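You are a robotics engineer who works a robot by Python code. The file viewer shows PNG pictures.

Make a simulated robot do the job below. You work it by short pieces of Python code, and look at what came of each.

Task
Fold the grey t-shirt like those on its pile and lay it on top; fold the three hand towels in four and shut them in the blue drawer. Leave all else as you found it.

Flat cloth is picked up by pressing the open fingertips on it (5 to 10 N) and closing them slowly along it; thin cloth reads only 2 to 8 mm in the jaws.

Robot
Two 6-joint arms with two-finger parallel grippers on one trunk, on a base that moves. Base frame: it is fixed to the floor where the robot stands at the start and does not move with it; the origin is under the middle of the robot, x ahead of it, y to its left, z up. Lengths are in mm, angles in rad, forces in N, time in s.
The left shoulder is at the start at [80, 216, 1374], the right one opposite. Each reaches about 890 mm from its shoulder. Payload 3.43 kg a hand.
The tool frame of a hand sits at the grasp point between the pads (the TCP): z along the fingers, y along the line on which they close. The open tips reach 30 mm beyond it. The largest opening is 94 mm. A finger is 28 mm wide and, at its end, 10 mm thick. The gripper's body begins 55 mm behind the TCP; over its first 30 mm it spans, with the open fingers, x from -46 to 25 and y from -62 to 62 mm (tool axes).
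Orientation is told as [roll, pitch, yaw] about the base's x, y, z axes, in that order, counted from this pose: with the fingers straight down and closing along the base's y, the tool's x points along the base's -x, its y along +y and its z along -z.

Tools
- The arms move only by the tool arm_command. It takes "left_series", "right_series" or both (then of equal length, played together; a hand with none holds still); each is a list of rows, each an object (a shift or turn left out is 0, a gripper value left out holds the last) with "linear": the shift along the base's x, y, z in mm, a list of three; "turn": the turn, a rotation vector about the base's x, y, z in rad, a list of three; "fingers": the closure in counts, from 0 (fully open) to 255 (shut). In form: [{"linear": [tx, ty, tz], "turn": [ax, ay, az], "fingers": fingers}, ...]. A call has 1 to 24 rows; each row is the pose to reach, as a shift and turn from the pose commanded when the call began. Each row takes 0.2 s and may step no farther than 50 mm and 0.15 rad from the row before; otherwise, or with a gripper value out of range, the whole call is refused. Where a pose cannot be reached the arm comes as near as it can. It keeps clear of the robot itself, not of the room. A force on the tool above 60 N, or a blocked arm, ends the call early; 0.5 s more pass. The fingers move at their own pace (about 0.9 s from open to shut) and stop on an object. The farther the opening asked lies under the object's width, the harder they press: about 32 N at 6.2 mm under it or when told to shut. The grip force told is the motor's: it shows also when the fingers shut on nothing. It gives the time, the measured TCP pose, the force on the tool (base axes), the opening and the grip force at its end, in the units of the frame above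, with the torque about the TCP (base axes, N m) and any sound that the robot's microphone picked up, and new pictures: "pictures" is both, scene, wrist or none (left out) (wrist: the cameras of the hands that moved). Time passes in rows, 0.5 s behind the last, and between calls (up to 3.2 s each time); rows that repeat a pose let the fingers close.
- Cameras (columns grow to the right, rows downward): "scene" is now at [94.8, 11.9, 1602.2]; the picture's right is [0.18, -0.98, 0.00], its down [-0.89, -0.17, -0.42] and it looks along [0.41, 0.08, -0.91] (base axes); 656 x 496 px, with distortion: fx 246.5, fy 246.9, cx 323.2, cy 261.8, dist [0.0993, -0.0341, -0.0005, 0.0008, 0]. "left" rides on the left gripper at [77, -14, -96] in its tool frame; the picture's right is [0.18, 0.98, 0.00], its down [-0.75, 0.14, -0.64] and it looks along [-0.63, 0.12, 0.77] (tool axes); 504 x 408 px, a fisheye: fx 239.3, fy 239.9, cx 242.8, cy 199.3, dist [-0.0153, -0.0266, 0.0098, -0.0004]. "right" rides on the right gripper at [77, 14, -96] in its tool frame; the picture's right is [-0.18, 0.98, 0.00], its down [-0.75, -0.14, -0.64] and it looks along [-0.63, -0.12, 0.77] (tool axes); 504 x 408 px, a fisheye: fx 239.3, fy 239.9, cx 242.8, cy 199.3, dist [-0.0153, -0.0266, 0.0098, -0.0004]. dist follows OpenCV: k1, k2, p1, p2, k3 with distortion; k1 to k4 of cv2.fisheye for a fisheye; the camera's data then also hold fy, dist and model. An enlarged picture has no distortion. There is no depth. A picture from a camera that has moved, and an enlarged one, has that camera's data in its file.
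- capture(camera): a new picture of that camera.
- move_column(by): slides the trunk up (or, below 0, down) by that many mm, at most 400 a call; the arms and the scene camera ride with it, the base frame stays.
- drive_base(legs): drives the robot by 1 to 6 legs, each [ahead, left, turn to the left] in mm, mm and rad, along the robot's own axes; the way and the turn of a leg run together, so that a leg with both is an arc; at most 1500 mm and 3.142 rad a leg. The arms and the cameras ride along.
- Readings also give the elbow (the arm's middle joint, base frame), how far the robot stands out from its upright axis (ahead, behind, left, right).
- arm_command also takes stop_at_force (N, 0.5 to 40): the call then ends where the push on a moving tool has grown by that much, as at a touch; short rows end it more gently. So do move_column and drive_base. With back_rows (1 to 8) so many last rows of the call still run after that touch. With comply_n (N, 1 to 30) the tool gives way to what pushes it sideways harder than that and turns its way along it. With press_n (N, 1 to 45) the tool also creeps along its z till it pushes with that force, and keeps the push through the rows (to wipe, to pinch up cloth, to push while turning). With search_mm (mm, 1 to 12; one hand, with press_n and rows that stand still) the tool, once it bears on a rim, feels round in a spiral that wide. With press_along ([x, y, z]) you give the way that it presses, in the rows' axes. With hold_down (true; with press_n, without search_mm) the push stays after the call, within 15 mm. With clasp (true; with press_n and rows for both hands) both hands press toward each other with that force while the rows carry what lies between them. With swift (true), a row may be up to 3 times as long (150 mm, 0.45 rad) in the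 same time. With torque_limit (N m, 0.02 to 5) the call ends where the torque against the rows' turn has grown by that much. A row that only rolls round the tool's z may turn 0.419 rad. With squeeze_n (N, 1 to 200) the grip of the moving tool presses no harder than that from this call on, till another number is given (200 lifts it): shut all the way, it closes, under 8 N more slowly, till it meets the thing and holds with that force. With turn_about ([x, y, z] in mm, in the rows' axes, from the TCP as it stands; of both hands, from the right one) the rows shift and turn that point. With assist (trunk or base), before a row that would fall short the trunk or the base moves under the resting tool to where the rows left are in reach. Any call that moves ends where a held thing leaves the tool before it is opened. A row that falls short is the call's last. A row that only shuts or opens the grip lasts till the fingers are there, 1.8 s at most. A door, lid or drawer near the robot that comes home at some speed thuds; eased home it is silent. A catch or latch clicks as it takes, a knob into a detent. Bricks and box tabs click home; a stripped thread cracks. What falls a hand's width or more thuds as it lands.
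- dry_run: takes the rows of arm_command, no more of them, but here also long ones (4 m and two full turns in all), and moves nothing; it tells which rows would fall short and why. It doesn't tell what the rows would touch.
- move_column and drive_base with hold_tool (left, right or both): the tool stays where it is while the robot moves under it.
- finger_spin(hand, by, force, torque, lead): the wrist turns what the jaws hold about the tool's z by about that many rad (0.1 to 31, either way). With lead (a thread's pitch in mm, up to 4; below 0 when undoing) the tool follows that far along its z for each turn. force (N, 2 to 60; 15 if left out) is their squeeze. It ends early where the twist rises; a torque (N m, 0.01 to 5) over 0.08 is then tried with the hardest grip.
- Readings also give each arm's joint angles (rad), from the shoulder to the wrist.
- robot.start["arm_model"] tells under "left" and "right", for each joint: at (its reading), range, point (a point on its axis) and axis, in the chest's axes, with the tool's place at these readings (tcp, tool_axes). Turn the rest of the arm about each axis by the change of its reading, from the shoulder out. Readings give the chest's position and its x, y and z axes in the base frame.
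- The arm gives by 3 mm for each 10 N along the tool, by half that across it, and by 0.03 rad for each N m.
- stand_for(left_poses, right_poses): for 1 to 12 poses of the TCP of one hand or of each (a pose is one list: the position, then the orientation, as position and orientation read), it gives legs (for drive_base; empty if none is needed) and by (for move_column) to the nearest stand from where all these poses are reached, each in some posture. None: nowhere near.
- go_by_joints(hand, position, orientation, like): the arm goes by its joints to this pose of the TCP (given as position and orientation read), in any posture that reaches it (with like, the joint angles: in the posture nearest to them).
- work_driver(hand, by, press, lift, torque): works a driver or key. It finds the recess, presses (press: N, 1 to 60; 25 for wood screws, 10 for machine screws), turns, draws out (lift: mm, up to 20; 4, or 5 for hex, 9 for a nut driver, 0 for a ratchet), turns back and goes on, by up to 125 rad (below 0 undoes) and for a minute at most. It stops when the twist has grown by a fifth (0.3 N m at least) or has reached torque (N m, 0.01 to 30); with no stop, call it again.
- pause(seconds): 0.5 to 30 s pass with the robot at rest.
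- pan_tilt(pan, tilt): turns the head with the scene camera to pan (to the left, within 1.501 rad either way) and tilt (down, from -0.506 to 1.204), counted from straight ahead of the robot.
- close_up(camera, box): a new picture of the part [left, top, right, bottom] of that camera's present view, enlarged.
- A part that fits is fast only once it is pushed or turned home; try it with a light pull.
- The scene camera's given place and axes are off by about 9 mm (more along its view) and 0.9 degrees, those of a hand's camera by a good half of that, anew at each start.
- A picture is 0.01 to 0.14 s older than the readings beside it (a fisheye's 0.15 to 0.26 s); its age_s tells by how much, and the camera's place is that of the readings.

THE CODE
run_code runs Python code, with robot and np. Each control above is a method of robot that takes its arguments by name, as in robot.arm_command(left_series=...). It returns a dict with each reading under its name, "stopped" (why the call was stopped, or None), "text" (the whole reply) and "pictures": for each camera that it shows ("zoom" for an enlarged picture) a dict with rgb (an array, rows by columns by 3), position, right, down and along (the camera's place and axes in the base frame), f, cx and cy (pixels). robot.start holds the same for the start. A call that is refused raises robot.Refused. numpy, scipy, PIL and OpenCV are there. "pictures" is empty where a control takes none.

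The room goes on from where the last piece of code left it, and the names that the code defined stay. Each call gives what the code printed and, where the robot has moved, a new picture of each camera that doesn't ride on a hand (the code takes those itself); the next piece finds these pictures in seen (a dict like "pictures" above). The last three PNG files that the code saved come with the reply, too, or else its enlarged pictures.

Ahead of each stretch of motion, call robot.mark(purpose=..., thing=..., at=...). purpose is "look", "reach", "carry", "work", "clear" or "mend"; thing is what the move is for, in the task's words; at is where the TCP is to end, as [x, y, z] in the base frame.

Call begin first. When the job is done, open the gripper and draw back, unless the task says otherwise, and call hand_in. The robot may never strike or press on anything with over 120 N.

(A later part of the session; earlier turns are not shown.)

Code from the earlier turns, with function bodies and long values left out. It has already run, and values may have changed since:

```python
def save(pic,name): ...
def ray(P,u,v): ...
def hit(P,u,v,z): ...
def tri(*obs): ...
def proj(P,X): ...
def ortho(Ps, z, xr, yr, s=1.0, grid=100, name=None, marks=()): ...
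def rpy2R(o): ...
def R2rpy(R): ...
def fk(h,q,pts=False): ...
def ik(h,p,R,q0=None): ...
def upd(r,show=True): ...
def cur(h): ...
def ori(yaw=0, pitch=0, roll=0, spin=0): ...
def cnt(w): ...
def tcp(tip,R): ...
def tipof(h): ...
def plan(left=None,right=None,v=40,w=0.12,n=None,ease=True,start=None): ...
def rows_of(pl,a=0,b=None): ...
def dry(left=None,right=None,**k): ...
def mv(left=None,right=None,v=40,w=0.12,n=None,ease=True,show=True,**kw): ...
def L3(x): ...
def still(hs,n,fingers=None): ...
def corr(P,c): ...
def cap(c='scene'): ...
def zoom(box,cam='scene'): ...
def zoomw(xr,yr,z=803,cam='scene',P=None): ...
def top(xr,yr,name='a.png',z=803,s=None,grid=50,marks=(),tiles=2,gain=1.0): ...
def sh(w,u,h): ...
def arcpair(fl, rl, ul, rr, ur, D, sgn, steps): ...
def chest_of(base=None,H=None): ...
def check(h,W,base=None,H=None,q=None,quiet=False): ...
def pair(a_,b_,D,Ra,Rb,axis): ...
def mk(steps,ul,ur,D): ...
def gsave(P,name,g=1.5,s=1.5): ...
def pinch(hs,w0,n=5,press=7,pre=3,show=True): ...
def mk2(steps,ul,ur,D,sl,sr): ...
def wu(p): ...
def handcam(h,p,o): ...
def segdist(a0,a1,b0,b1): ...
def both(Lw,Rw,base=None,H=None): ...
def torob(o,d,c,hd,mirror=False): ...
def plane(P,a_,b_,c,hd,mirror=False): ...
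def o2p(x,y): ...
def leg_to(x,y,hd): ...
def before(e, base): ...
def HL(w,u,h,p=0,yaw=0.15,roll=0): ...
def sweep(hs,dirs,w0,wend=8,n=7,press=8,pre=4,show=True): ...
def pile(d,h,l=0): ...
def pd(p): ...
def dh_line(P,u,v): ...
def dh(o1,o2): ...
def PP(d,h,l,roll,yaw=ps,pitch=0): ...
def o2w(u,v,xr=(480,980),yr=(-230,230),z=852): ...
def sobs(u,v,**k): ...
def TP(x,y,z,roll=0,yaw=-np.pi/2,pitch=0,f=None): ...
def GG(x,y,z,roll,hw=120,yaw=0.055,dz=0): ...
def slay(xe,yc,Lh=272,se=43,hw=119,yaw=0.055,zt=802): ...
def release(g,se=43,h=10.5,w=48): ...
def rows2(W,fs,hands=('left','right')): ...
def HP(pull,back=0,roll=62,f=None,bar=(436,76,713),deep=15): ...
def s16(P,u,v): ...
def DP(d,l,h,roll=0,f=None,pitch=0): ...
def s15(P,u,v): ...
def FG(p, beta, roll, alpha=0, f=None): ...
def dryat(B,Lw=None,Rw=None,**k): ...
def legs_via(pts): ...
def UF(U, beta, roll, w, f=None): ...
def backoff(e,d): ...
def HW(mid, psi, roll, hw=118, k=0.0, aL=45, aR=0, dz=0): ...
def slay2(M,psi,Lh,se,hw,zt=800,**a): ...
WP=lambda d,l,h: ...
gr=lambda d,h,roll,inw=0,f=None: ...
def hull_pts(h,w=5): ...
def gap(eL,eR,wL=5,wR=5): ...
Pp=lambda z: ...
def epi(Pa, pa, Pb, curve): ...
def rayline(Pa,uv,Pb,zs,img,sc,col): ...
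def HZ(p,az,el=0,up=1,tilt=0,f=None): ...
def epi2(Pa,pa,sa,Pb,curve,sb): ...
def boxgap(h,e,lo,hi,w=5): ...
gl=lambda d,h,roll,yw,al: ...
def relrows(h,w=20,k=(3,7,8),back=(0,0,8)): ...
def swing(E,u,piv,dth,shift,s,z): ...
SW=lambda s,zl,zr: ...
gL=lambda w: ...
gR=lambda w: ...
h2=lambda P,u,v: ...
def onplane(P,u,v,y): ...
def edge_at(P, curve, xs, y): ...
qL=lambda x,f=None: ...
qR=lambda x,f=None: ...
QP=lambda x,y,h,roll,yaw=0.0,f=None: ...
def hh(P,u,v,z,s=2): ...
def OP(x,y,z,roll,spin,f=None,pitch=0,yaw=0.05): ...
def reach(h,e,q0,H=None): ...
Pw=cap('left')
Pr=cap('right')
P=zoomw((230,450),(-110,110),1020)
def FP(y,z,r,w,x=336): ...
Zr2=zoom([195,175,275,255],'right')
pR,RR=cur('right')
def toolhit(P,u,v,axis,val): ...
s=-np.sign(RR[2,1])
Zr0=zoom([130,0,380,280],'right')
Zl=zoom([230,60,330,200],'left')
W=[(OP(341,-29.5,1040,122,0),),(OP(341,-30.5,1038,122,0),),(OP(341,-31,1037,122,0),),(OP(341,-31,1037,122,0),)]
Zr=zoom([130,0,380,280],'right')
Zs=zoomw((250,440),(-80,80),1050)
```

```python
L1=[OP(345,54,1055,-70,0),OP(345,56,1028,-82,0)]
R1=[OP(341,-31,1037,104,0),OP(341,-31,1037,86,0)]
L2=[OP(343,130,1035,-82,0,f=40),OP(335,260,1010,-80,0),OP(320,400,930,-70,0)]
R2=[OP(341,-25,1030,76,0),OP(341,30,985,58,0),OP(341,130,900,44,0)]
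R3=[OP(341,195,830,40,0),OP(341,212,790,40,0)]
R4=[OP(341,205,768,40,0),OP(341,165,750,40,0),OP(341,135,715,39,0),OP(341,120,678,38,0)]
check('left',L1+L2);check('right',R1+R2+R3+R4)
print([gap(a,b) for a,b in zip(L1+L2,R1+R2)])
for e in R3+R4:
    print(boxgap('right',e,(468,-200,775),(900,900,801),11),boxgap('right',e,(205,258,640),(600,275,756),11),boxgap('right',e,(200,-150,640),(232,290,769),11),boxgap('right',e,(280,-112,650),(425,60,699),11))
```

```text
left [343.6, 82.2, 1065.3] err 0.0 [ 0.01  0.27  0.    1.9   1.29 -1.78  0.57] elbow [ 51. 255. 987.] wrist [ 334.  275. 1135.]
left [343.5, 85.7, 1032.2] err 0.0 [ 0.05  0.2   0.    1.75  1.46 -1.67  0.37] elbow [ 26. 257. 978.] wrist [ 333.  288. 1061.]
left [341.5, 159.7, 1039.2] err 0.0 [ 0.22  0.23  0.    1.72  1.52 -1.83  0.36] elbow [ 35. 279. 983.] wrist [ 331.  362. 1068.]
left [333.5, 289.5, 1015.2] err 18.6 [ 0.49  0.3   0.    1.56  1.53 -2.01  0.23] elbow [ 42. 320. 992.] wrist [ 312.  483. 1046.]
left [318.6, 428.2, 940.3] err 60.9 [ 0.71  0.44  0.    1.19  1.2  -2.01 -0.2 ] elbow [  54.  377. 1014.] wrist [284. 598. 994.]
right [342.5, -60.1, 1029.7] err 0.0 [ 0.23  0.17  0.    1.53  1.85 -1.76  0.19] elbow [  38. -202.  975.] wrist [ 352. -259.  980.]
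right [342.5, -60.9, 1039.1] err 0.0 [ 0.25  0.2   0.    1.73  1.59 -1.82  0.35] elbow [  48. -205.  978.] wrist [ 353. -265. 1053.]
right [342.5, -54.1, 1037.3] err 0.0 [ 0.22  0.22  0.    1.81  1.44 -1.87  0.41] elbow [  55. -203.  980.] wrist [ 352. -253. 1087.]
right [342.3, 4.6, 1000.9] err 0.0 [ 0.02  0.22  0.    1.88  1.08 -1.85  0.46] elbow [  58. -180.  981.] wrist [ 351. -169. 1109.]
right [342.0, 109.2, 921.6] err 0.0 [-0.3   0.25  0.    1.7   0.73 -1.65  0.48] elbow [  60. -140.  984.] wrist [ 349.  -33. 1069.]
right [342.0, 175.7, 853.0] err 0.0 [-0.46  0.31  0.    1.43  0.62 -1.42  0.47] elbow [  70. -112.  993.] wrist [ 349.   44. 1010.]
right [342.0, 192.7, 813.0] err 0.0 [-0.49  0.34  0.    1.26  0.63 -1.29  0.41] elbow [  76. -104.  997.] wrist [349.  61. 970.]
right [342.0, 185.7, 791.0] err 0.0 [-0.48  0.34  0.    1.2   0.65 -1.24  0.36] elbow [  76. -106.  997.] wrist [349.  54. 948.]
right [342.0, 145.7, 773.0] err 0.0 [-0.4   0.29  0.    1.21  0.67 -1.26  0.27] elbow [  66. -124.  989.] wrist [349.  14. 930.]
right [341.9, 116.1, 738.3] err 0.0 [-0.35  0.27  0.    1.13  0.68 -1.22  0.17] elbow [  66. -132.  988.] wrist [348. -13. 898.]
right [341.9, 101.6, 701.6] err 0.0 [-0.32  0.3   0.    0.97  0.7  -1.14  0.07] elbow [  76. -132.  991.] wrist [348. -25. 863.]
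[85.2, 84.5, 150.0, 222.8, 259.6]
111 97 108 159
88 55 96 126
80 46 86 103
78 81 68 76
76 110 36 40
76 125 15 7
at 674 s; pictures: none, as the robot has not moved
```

```python
L2=[OP(343,130,1035,-82,0,f=40),OP(335,235,985,-68,0,pitch=10),OP(325,350,900,-42,0,pitch=15),OP(315,410,850,-25,0,pitch=12),OP(310,430,830,-18,0,pitch=10)]
R2=[OP(341,-25,1030,76,0),OP(344,30,985,58,0),OP(348,130,900,44,0),OP(350,190,835,40,0),OP(350,205,800,40,0)]
o=check('left',L1+L2,quiet=True);print([(round(e,1),q[5].round(2)) for q,e in o]);print([gap(a,b) for a,b in zip(L2,R2)])
assert max(e for q,e in o)<2
robot.mark(purpose='mend',thing='orange hand towel',at=L3(R1[-1][0]))
r=mv(left=L1,right=R1,v=20,w=0.13)
robot.mark(purpose='carry',thing='orange hand towel',at=L3(R2[-1][0]))
r=upd(robot.arm_command(left_series=[{'linear':[0,0,0],'fingers':cnt(40)},{'linear':[0,3,3],'fingers':cnt(40)}]),False)
r=mv(left=L2,right=R2,v=30,w=0.12)
print(tipof('right'))
Pr=cap('right');gsave(Pr,'c.png',1.0,2)
Pw=cap('left');gsave(Pw,'b.png',1.0,2)
P=zoomw((230,450),(100,320),740);gsave(P,'a.png',1.5,2)
```

```text
[(np.float64(0.0), np.float64(-1.78)), (np.float64(0.0), np.float64(-1.67)), (np.float64(0.0), np.float64(-1.83)), (np.float64(5.6), np.float64(-2.01)), (np.float64(8.4), np.float64(-2.01)), (np.float64(0.0), np.float64(-1.96)), (np.float64(0.0), np.float64(-1.91))]
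[150.0, 193.9, 202.6, 201.1, 203.0]
Traceback (most recent call last):
  File "code299", line 4, in <module>
    assert max(e for q,e in o)<2
           ^^^^^^^^^^^^^^^^^^^^^
AssertionError
at 674 s; pictures: none, as the robot has not moved
```

```python
L2=[OP(343,130,1035,-82,0,f=40,pitch=3),OP(335,230,980,-70,0,pitch=18),OP(325,340,890,-44,0,pitch=20),OP(315,410,845,-25,0,pitch=13),OP(310,430,830,-18,0,pitch=10)]
o=check('left',L1+L2,quiet=True);print([(round(float(e),1),float(q[5].round(2))) for q,e in o]);print([gap(a,b) for a,b in zip(L2,R2)])
print([boxgap('left',e,(200,-150,640),(600,292,770),40) for e in L2])
assert max(e for q,e in o)<2
robot.mark(purpose='mend',thing='orange hand towel',at=L3(R1[-1][0]))
r=mv(left=L1,right=R1,v=20,w=0.13)
robot.mark(purpose='carry',thing='orange hand towel',at=L3(R2[-1][0]))
r=upd(robot.arm_command(left_series=[{'linear':[0,0,0],'fingers':cnt(40)},{'linear':[0,3,3],'fingers':cnt(40)}]),False)
r=mv(left=L2,right=R2,v=30,w=0.12)
print(tipof('right'))
Pr=cap('right');gsave(Pr,'c.png',1.0,2)
Pw=cap('left');gsave(Pw,'b.png',1.0,2)
P=zoomw((230,450),(100,320),740);gsave(P,'a.png',1.5,2)
```

```text
[(0.0, -1.78), (0.0, -1.67), (0.0, -1.82), (0.0, -1.98), (0.0, -1.98), (0.0, -1.94), (0.0, -1.91)]
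[150.0, 189.3, 193.0, 200.8, 203.0]
[214, 178, 118, 123, 128]
t=676.2 stop=None base=[-150.9, 27.0, 0.054] chest=[-148.9, 26.9, 1326.2]
 left: p=[343.4, 85.4, 1032.9] o=[-1.431, 0.002, 0.054] F=[-1.2, -0.8, 4.2] w=8.1 g=25.0 q=[0.047, 0.195, 0.0, 1.756, 1.459, -1.667, 0.375]
 right: p=[342.2, -61.3, 1038.8] o=[1.504, 0.0, 0.047] F=[-0.1, -1.5, -1.8] w=10.8 g=31.9 q=[0.25, 0.195, 0.0, 1.728, 1.593, -1.822, 0.347]
 left joints allow a turn about the tool's z of: [3.316, -2.618]
 right joints allow a turn about the tool's z of: [2.618, -3.316]
 stops so far: 1
t=682.0 stop=None base=[-150.9, 27.0, 0.054] chest=[-148.8, 27.1, 1326.2]
 left: p=[304.9, 439.2, 858.3] o=[-0.319, -0.174, 0.042] F=[0.0, 0.3, 2.0] w=39.9 g=0.0 q=[0.578, 0.234, 0.0, 1.667, 0.384, -1.916, -0.489]
 right: p=[350.7, 186.0, 823.0] o=[0.7, 0.002, 0.049] F=[-0.1, -0.2, -0.5] w=10.8 g=31.7 q=[-0.468, 0.351, 0.0, 1.278, 0.635, -1.321, 0.408]
 left joints allow a turn about the tool's z of: [2.443, -3.491]
 right joints allow a turn about the tool's z of: [2.618, -3.316]
 stops so far: 1
[349.708 205.301 800.055]
at 682 s; pictures: scene, c.png, b.png, a.png
```

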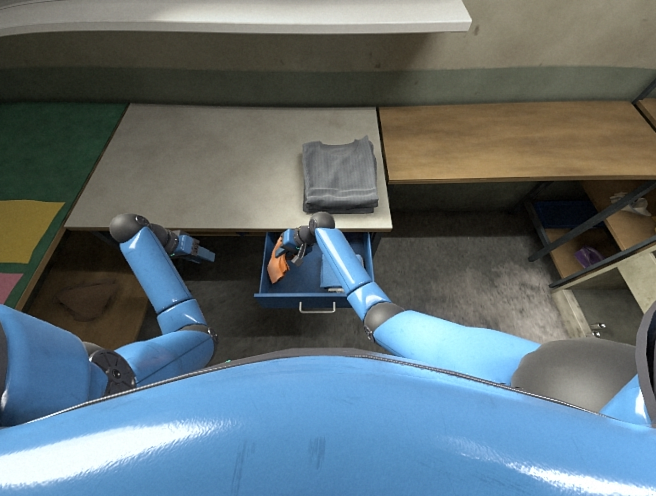

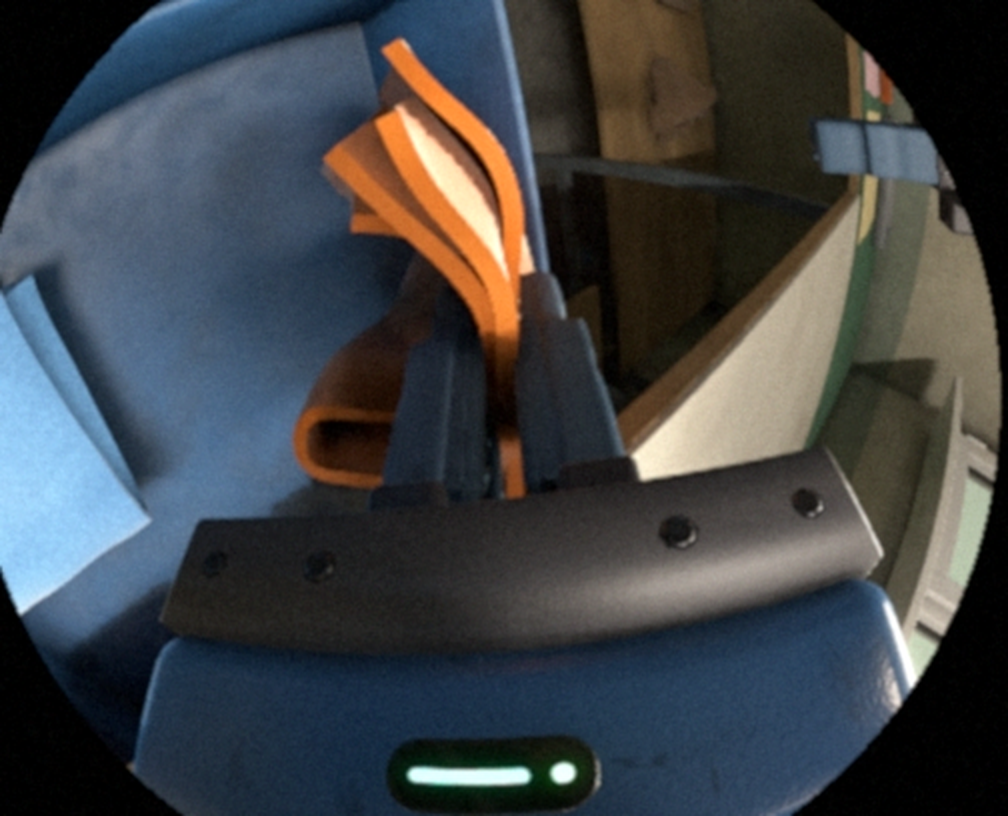

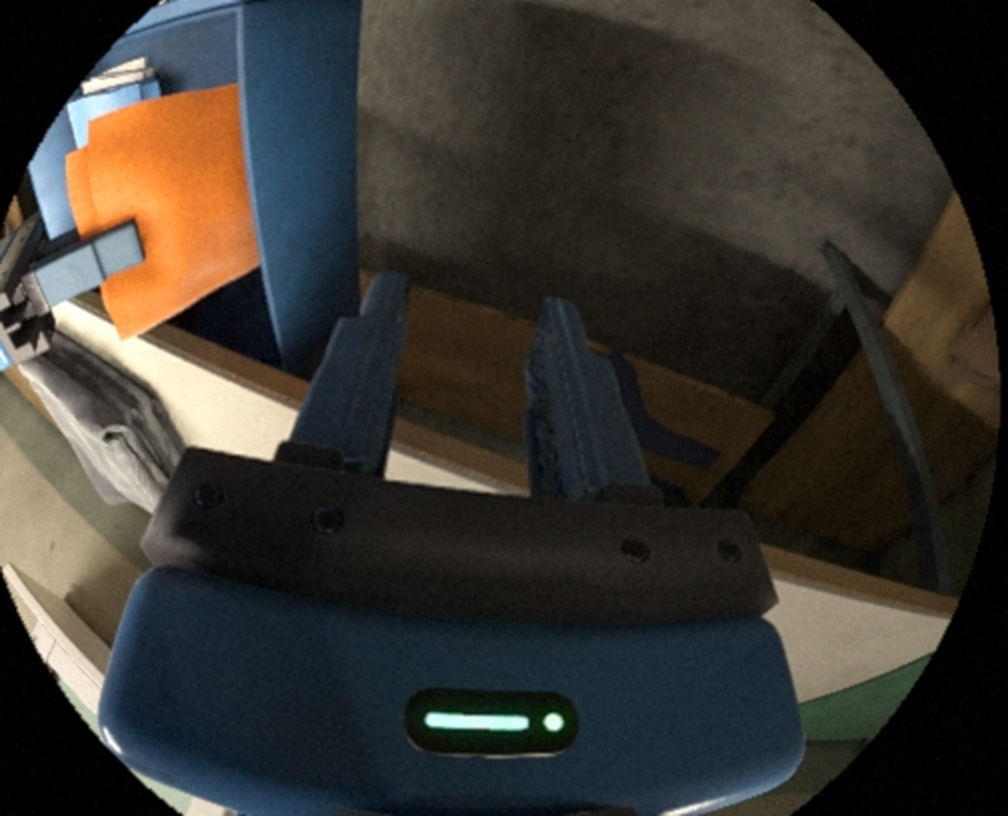

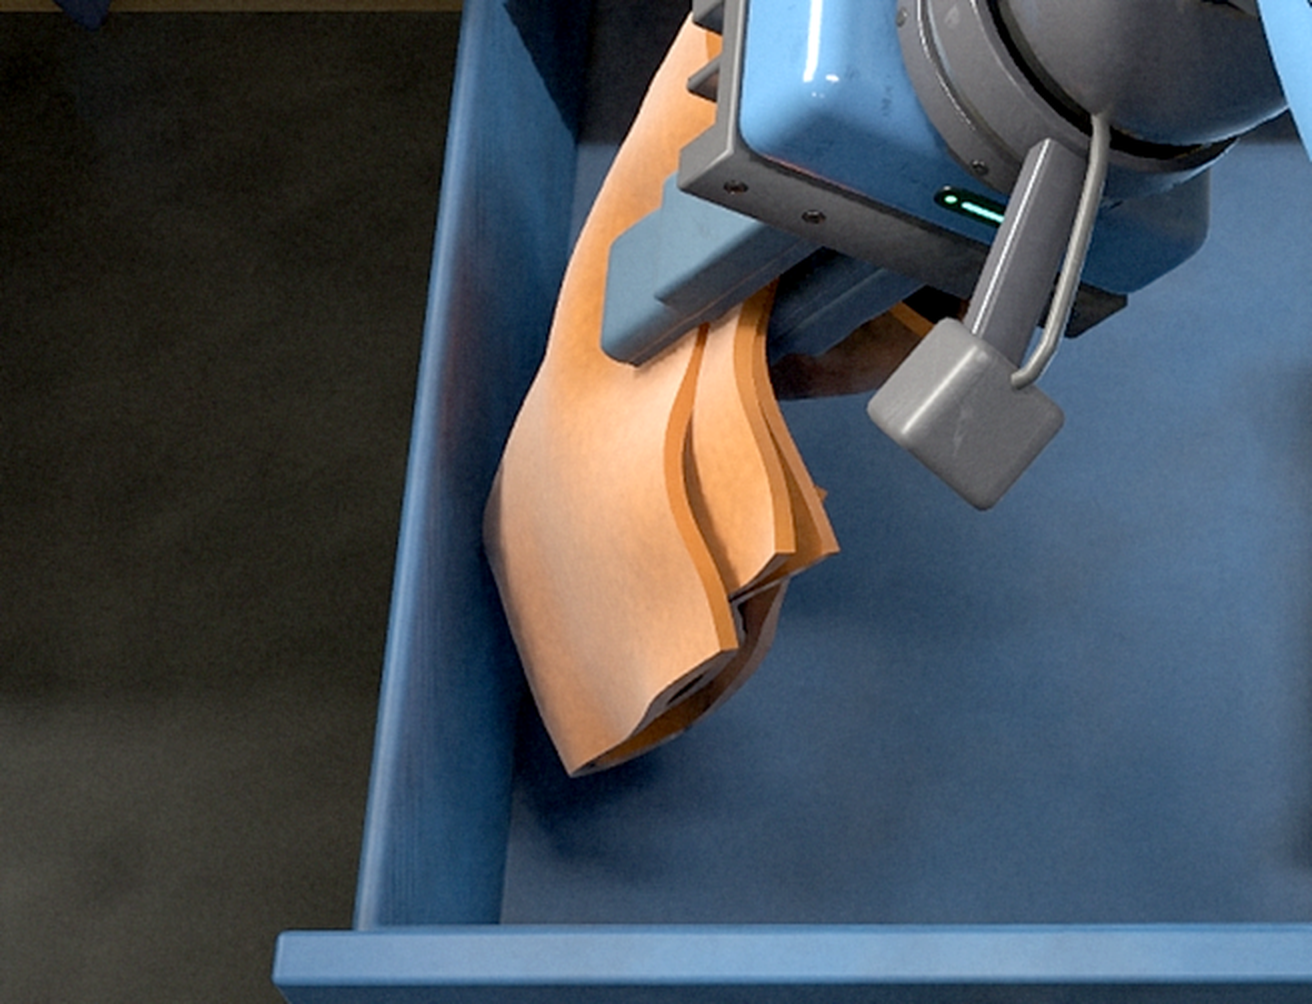

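```python
R4=[OP(360,210,775,34,0),OP(362,200,752,32,0),OP(361,168,738,32,0),OP(358,143,714,34,0)]
dry(right=R4)
robot.mark(purpose='carry',thing='orange hand towel',at=L3(OP(348,120,678,38,0)[0]))
r=mv(right=R4,v=16)
print(tipof('right'))
Pr=cap('right');gsave(Pr,'c.png',1.0,2)
P=zoomw((250,470),(50,280),690);gsave(P,'a.png',1.5,2)
```

```text
5 rows: every row is in reach
t=684.9 stop=None base=[-150.9, 27.0, 0.054] chest=[-148.8, 27.1, 1326.2]
 left: p=[305.0, 438.9, 858.3] o=[-0.319, -0.174, 0.042] F=[-0.1, 0.4, 2.0] w=39.9 g=0.0 q=[0.578, 0.234, 0.0, 1.667, 0.384, -1.916, -0.489]
 right: p=[359.0, 126.1, 738.8] o=[0.588, -0.002, 0.049] F=[0.5, -0.3, -0.1] w=10.8 g=32.3 q=[-0.382, 0.347, 0.0, 1.059, 0.579, -1.22, 0.234]
 right joints allow a turn about the tool's z of: [2.793, -3.142]
 stops so far: 1
[358.235 142.723 713.838]
at 685 s; pictures: scene, c.png, a.png
```

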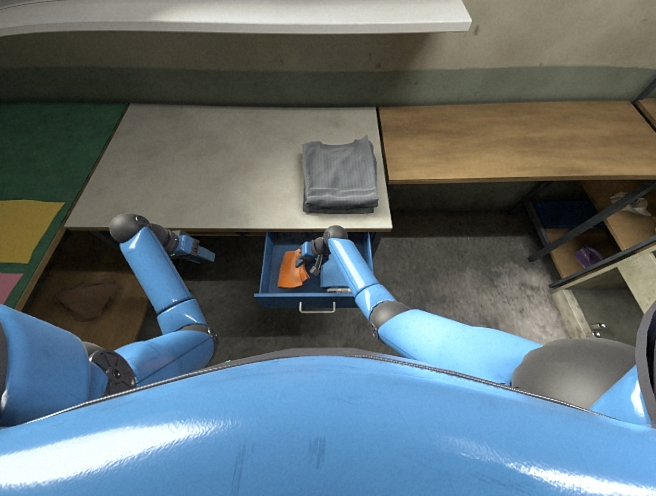

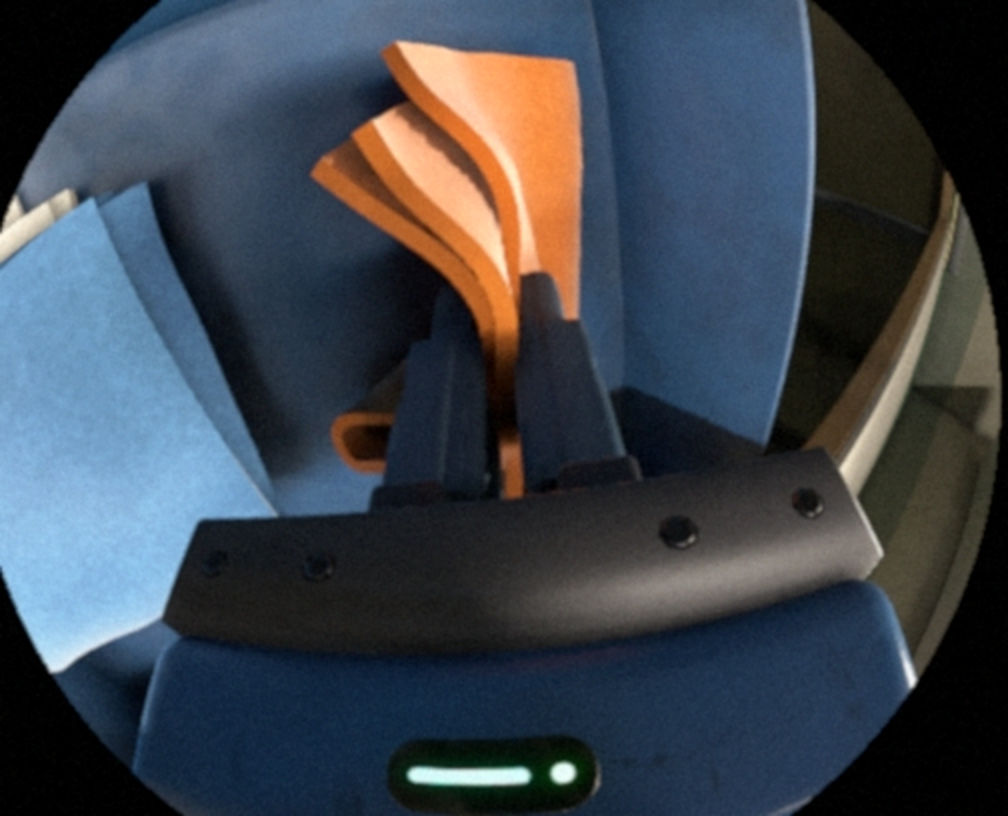

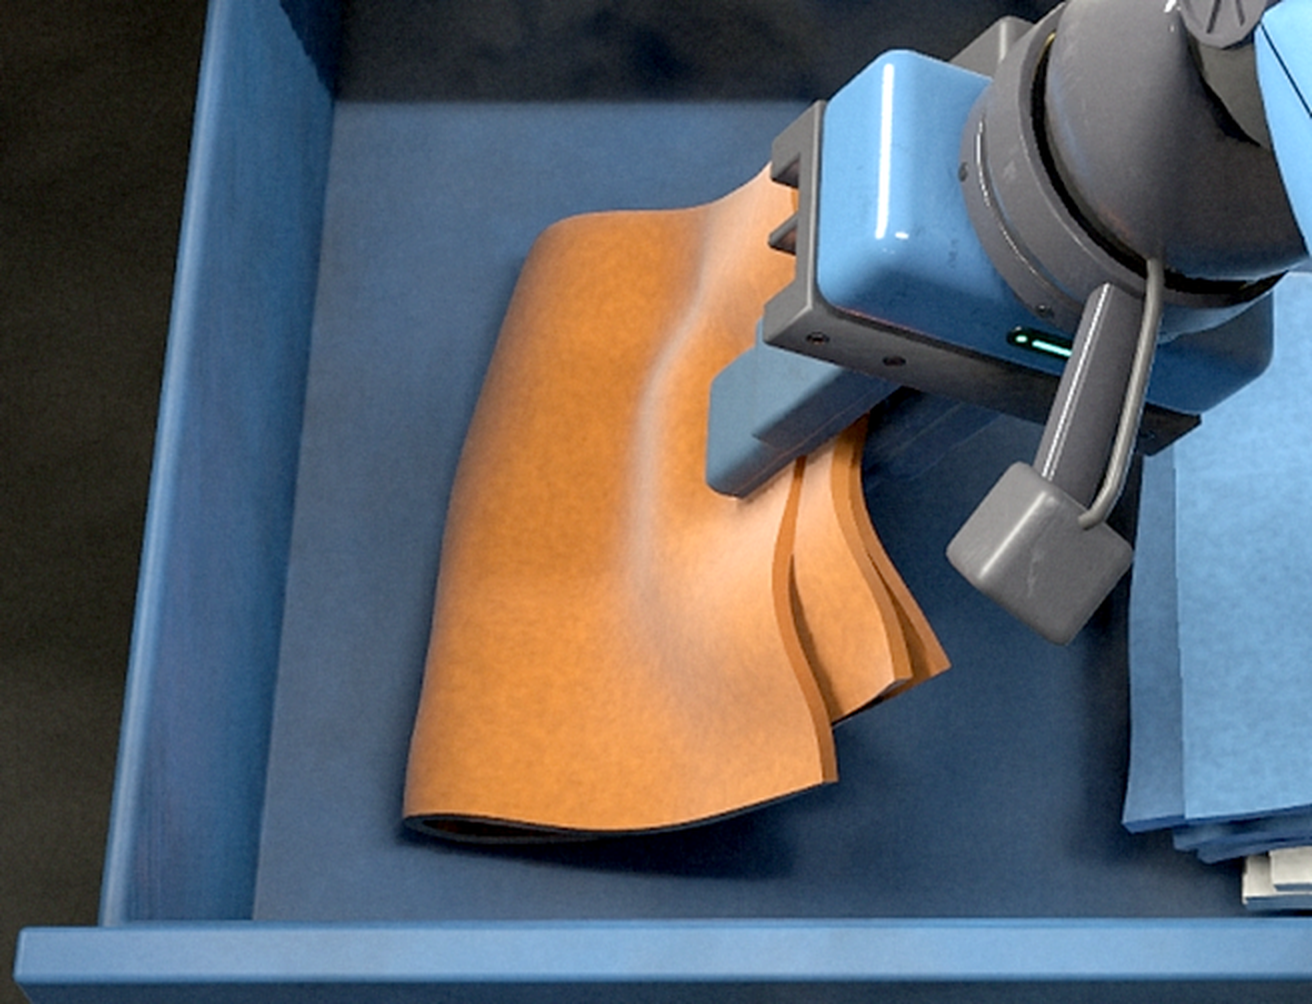

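```python
R5=[OP(353,128,695,36,0,yaw=0.09),OP(348,119,677,38,0,yaw=0.15)]
dry(right=R5)
for e in R5: print(boxgap('right',e,(200,-150,640),(228,290,769),11),boxgap('right',e,(280,-112,650),(425,60,699),11))
r=mv(right=R5,v=12,w=0.05)
print(tipof('right'))
Pr=cap('right');gsave(Pr,'c.png',1.2,2)
P=zoomw((250,470),(30,280),680);gsave(P,'a.png',1.5,2)
```

```text
3 rows: every row is in reach
38 24
33 5
t=686.8 stop=None base=[-150.9, 27.0, 0.054] chest=[-148.8, 27.0, 1326.2]
 left: p=[305.0, 438.9, 858.3] o=[-0.319, -0.174, 0.042] F=[-0.1, 0.3, 2.0] w=39.9 g=0.2 q=[0.578, 0.234, 0.0, 1.667, 0.384, -1.916, -0.489]
 right: p=[350.9, 100.9, 700.5] o=[0.663, 0.0, 0.152] F=[-1.3, -1.4, -0.5] w=10.8 g=31.9 q=[-0.305, 0.384, 0.0, 0.843, 0.712, -1.176, -0.059]
 right joints allow a turn about the tool's z of: [2.967, -2.793]
 stops so far: 1
[348.104 119.152 676.856]
at 687 s; pictures: scene, c.png, a.png
```

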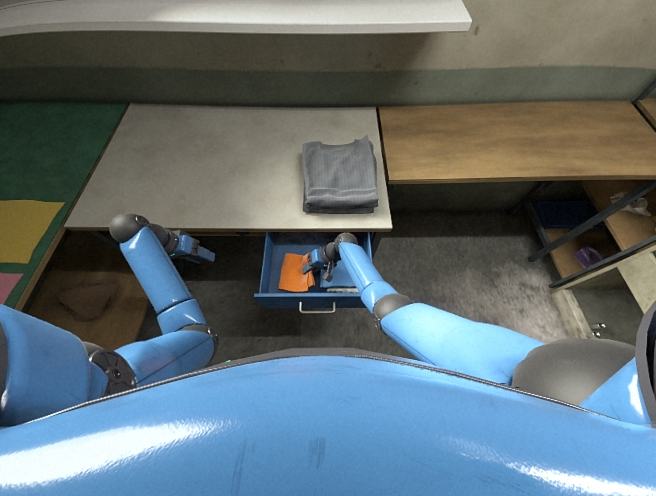

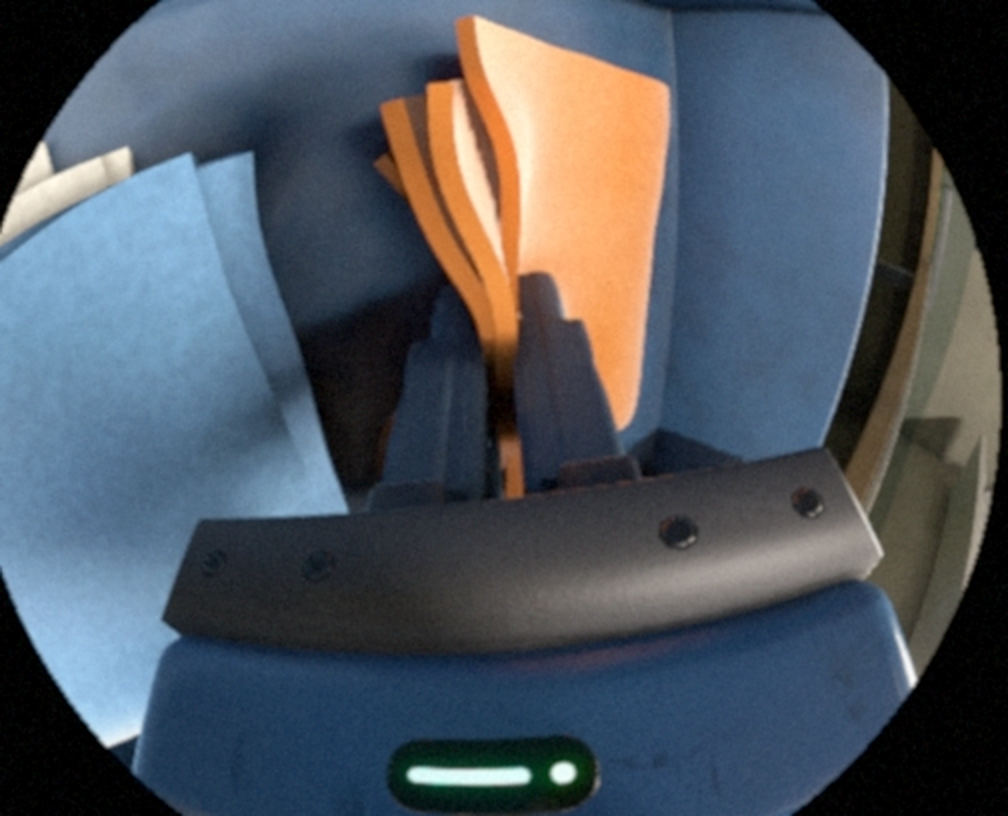

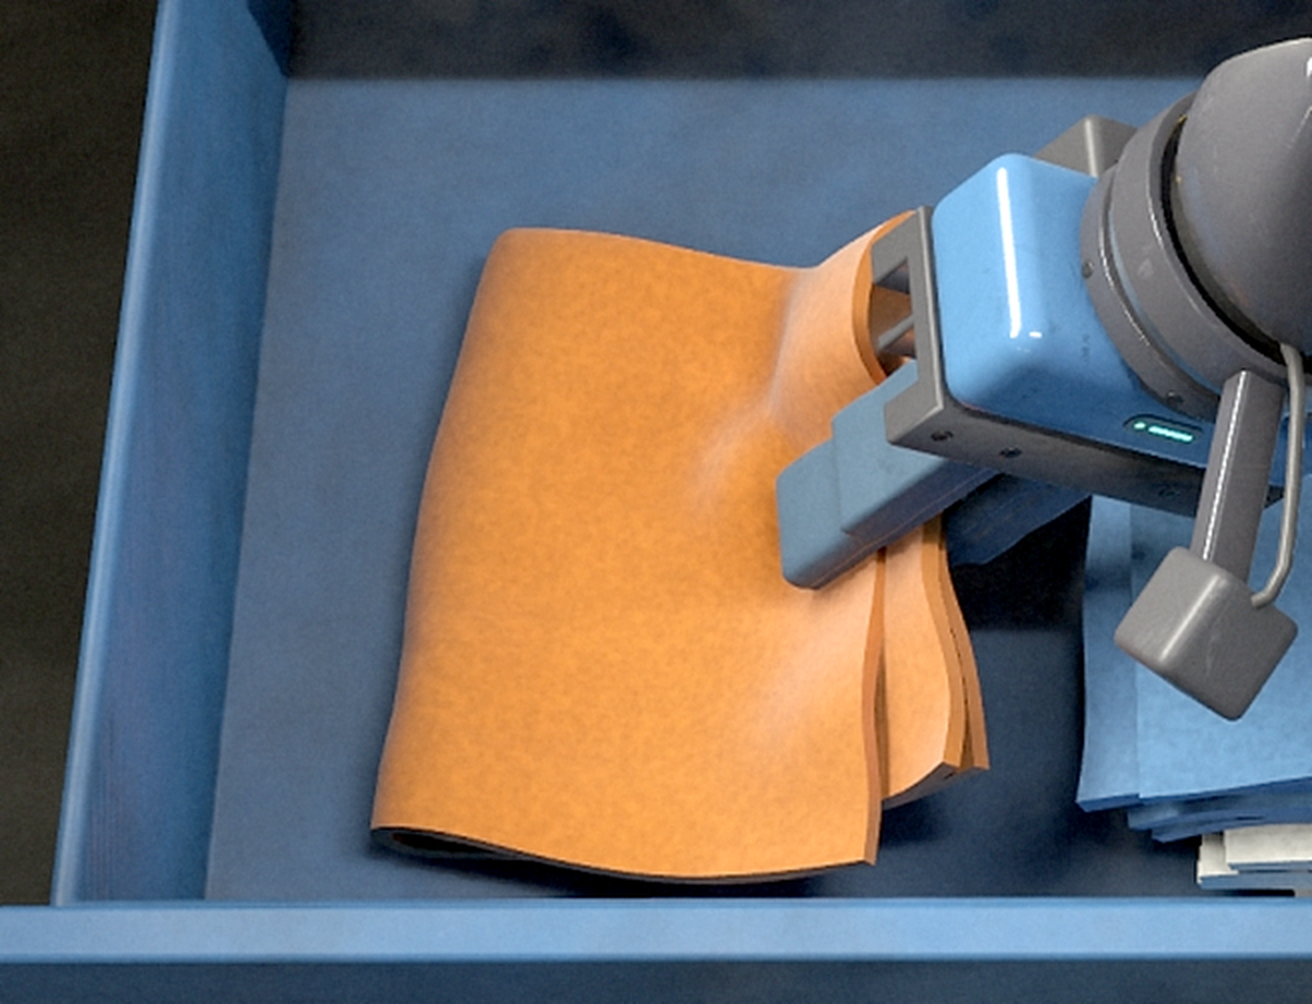

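```python
rl=relrows('right',k=(3,7,8),back=(0,0,6))
W=[backoff(rl[-1],45),OP(335,62,780,28,0,yaw=0.1)]
print([boxgap('right',e,(280,-112,650),(425,60,697),26) for e in rl+W])
robot.mark(purpose='clear',thing='orange hand towel',at=L3(W[-1][0]))
r=upd(robot.arm_command(**rows2([(x,) for x in rl],[cnt(27)]*3,hands=('right',))))
r=mv(right=W,v=22)
Pr=cap('right');gsave(Pr,'c.png',1.2,2)
P=zoomw((240,470),(-130,280),680);gsave(P,'a.png',1.5,2)
```

```text
[2, 5, 6, 18, 72]
t=687.7 stop=None base=[-150.9, 27.0, 0.054] chest=[-148.9, 26.9, 1326.2]
 left: p=[304.9, 438.8, 858.4] o=[-0.319, -0.174, 0.042] F=[0.0, 0.3, 1.9] w=39.9 g=0.1 q=[0.578, 0.234, 0.0, 1.667, 0.384, -1.916, -0.489]
 right: p=[350.3, 102.7, 710.1] o=[0.663, 0.0, 0.15] F=[-0.5, -0.6, -0.9] w=26.7 g=0.0 q=[-0.309, 0.367, 0.0, 0.906, 0.7, -1.206, -0.024]
 right joints allow a turn about the tool's z of: [2.967, -2.967]
 stops so far: 1
t=689.6 stop=None base=[-150.9, 27.0, 0.054] chest=[-149.0, 27.1, 1326.2]
 left: p=[304.8, 439.0, 858.4] o=[-0.319, -0.174, 0.042] F=[0.0, 0.3, 2.0] w=39.9 g=0.2 q=[0.578, 0.234, 0.0, 1.667, 0.384, -1.916, -0.489]
 right: p=[336.3, 48.6, 806.8] o=[0.496, 0.005, 0.101] F=[0.0, -0.7, -1.0] w=26.7 g=0.0 q=[-0.271, 0.197, 0.0, 1.518, 0.483, -1.597, 0.267]
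 right joints allow a turn about the tool's z of: [2.618, -3.142]
 stops so far: 1
at 690 s; pictures: scene, c.png, a.png
```

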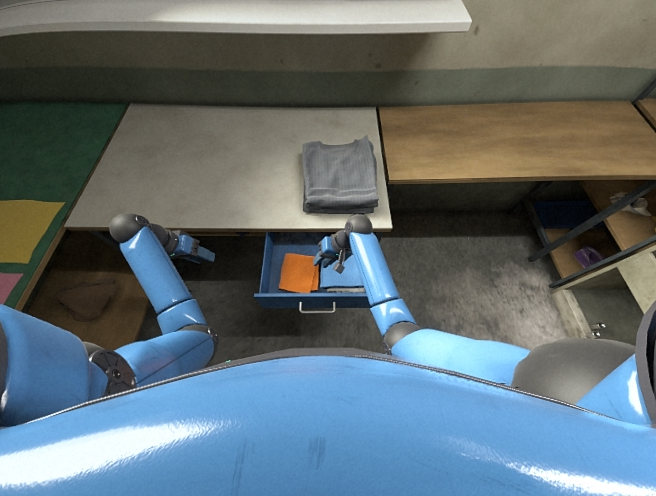

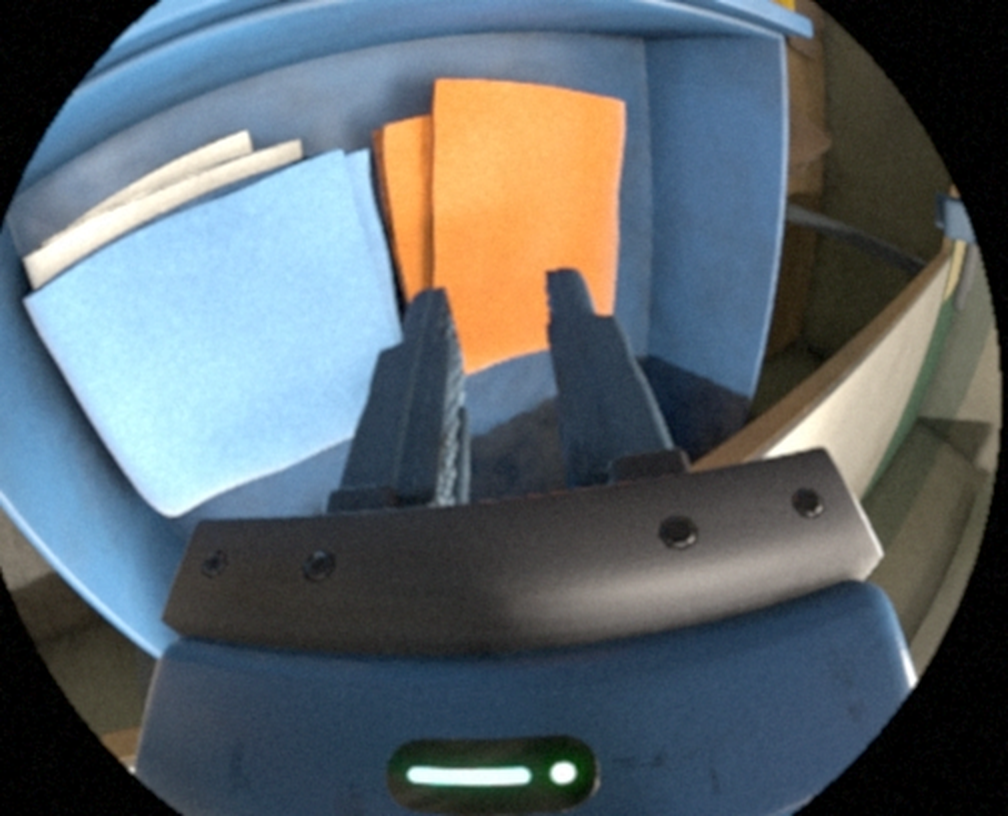

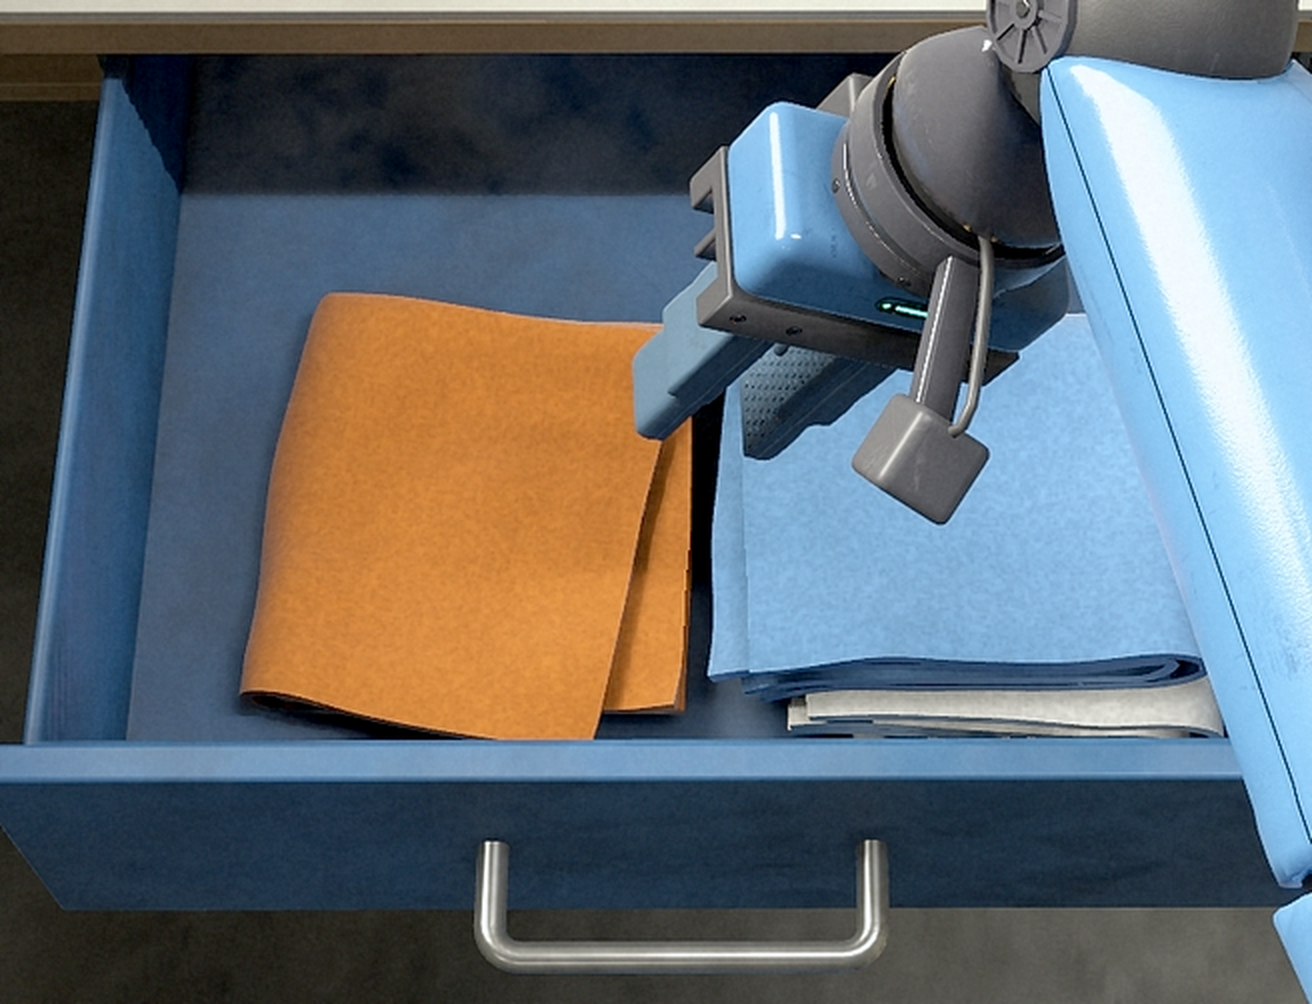

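```python
Zr=zoom([160,20,330,200],'right');gsave(Zr,'c.png',1.0,2)
Zs=zoomw((255,440),(50,240),670);gsave(Zs,'a.png',1.6,2)
print('L1',hh(Pr,436,80,667),'L2',hh(Pr,383,126,662),'L3',hh(Pr,374,132,657),'spine near',hh(Pr,625,100,665))
print('L2',hh(P,680,710,662),'spine',hh(P,241,692,665),hh(P,325,297,665),'far',hh(P,660,324,668))
```

```text
L1 [258.  98. 667.] L2 [278.  70. 662.] L3 [280.  67. 657.] spine near [274. 221. 665.]
L2 [278.  68. 662.] spine [276. 218. 665.] [431. 207. 665.] far [424.  84. 668.]
at 690 s; pictures: c.png, a.png
```

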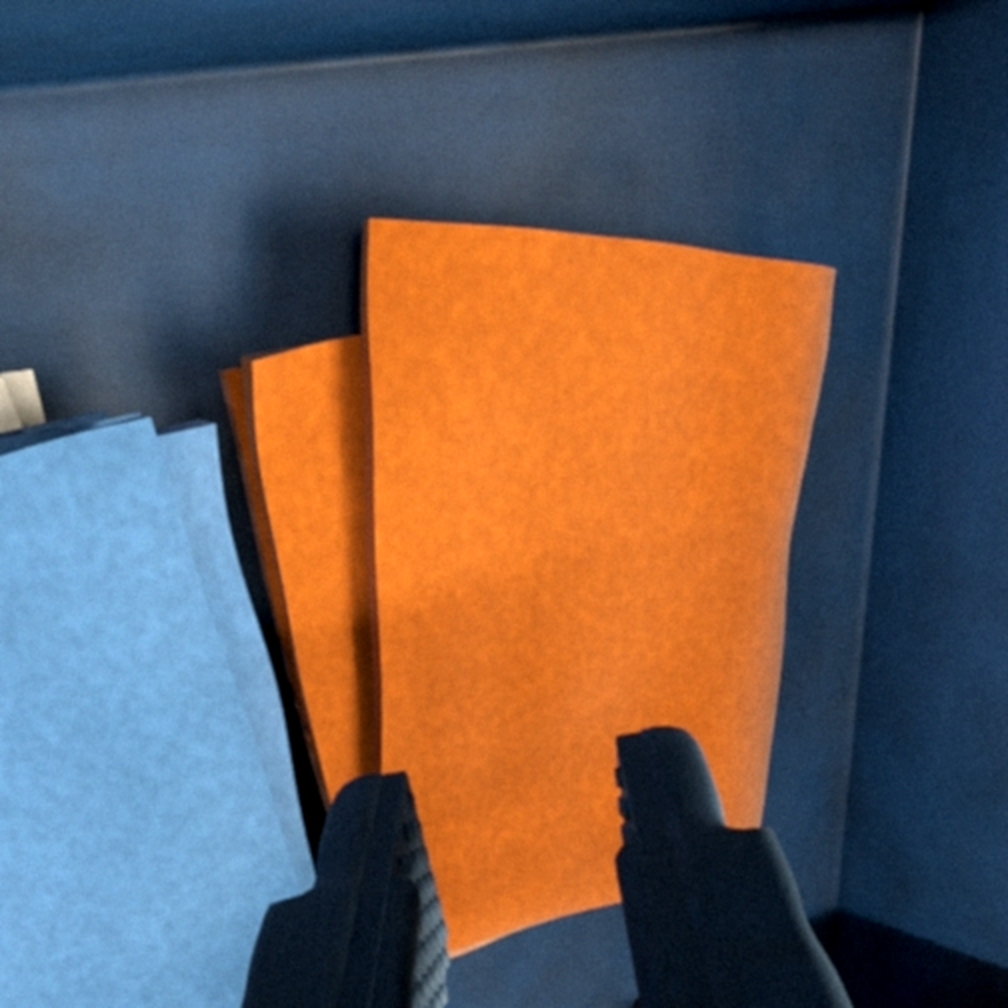

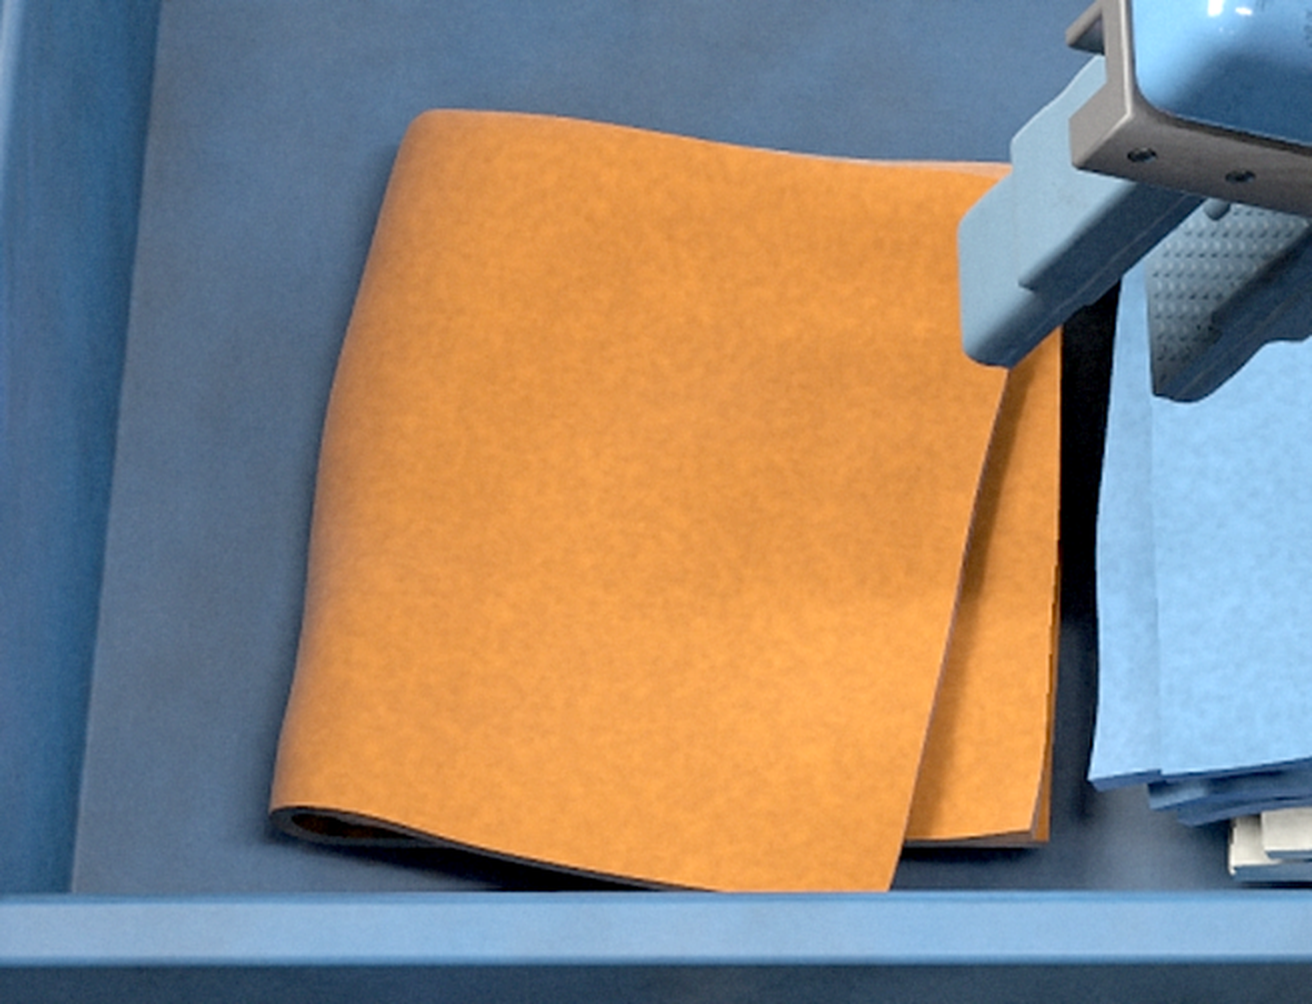

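```python
print('bar now',hh(P,683,960,708),hh(P,540,958,708),hh(P,830,958,708),'expected',np.array([436.5,74.5])-256*np.array([np.cos(.055),np.sin(.055)]))
def PB(pull,up=0,f=None,pitch=25,yaw=0.055):
    R=ori(yaw,pitch,0);B=np.array([436.5,74.5,708.])-pull*np.array([np.cos(.055),np.sin(.055),0])
    far=-R[:,0] if R[0,0]<0 else R[:,0]
    t=B+18*R[:,2]-20*far+np.array([0,0,up]);return (tcp(t,R),R)+(() if f is None else (cnt(f),))
A=[OP(270,50,815,15,0,pitch=8,f=0),OP(190,52,805,5,0,pitch=18),PB(276,45),PB(272,0)]
Bp=[PB(250),PB(150),PB(60),PB(14),PB(-4)]
check('right',A+Bp)
for e in A: print(boxgap('right',e,(203,-150,640),(232,290,770),0),boxgap('right',e,(172,-5,700),(205,125,716),0))
print([boxgap('right',e,(466,-200,775),(900,900,801),0) for e in Bp],[gap(cur('left'),e) for e in A+Bp])
dry(right=A);dry(right=A+Bp)
```

```text
bar now [179.  61. 708.] [177. 105. 708.] [182.  15. 708.] expected [180.887  60.427]
right [266.4, 42.0, 843.7] err 0.0 [-0.47 -0.01  0.    1.93  0.17 -1.68  0.49] elbow [ -28. -167.  964.] wrist [ 242.  -12. 1040.]
right [180.9, 48.9, 833.4] err 0.0 [-0.82 -0.21  0.    2.09 -0.17 -1.61  0.78] elbow [ -82. -213.  964.] wrist [ 119.   28. 1028.]
right [137.8, 58.1, 755.4] err 0.0 [-1.09 -0.26  0.    1.87 -0.39 -1.41  1.11] elbow [ -82. -236.  967.] wrist [ 51.  53. 941.]
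right [141.7, 58.3, 710.4] err 0.0 [-1.07 -0.24  0.    1.71 -0.4  -1.27  1.15] elbow [ -79. -228.  965.] wrist [ 55.  53. 896.]
right [163.7, 59.5, 710.4] err 0.0 [-1.   -0.21  0.    1.68 -0.38 -1.25  1.08] elbow [ -77. -217.  964.] wrist [ 77.  55. 896.]
right [263.6, 65.0, 710.4] err 0.0 [-0.75 -0.03  0.    1.51 -0.32 -1.17  0.83] elbow [ -40. -165.  963.] wrist [177.  60. 896.]
right [353.4, 69.9, 710.4] err 0.0 [-0.6   0.18  0.    1.26 -0.27 -1.08  0.69] elbow [  21. -123.  976.] wrist [267.  65. 896.]
right [399.4, 72.5, 710.4] err 0.0 [-0.54  0.3   0.    1.08 -0.26 -1.02  0.64] elbow [  60. -104.  991.] wrist [313.  68. 896.]
right [417.3, 73.4, 710.4] err 0.0 [-0.52  0.36  0.    1.   -0.25 -0.99  0.62] elbow [  77.  -96. 1000.] wrist [331.  69. 896.]
48 108
36 84
39 20
35 9
[283, 183, 93, 47, 29] [307.7, 303.5, 324.4, 334.0, 323.4, 291.5, 288.2, 288.9, 289.7]
10 rows: every row is in reach
17 rows: every row is in reach
at 690 s; pictures: scene
```

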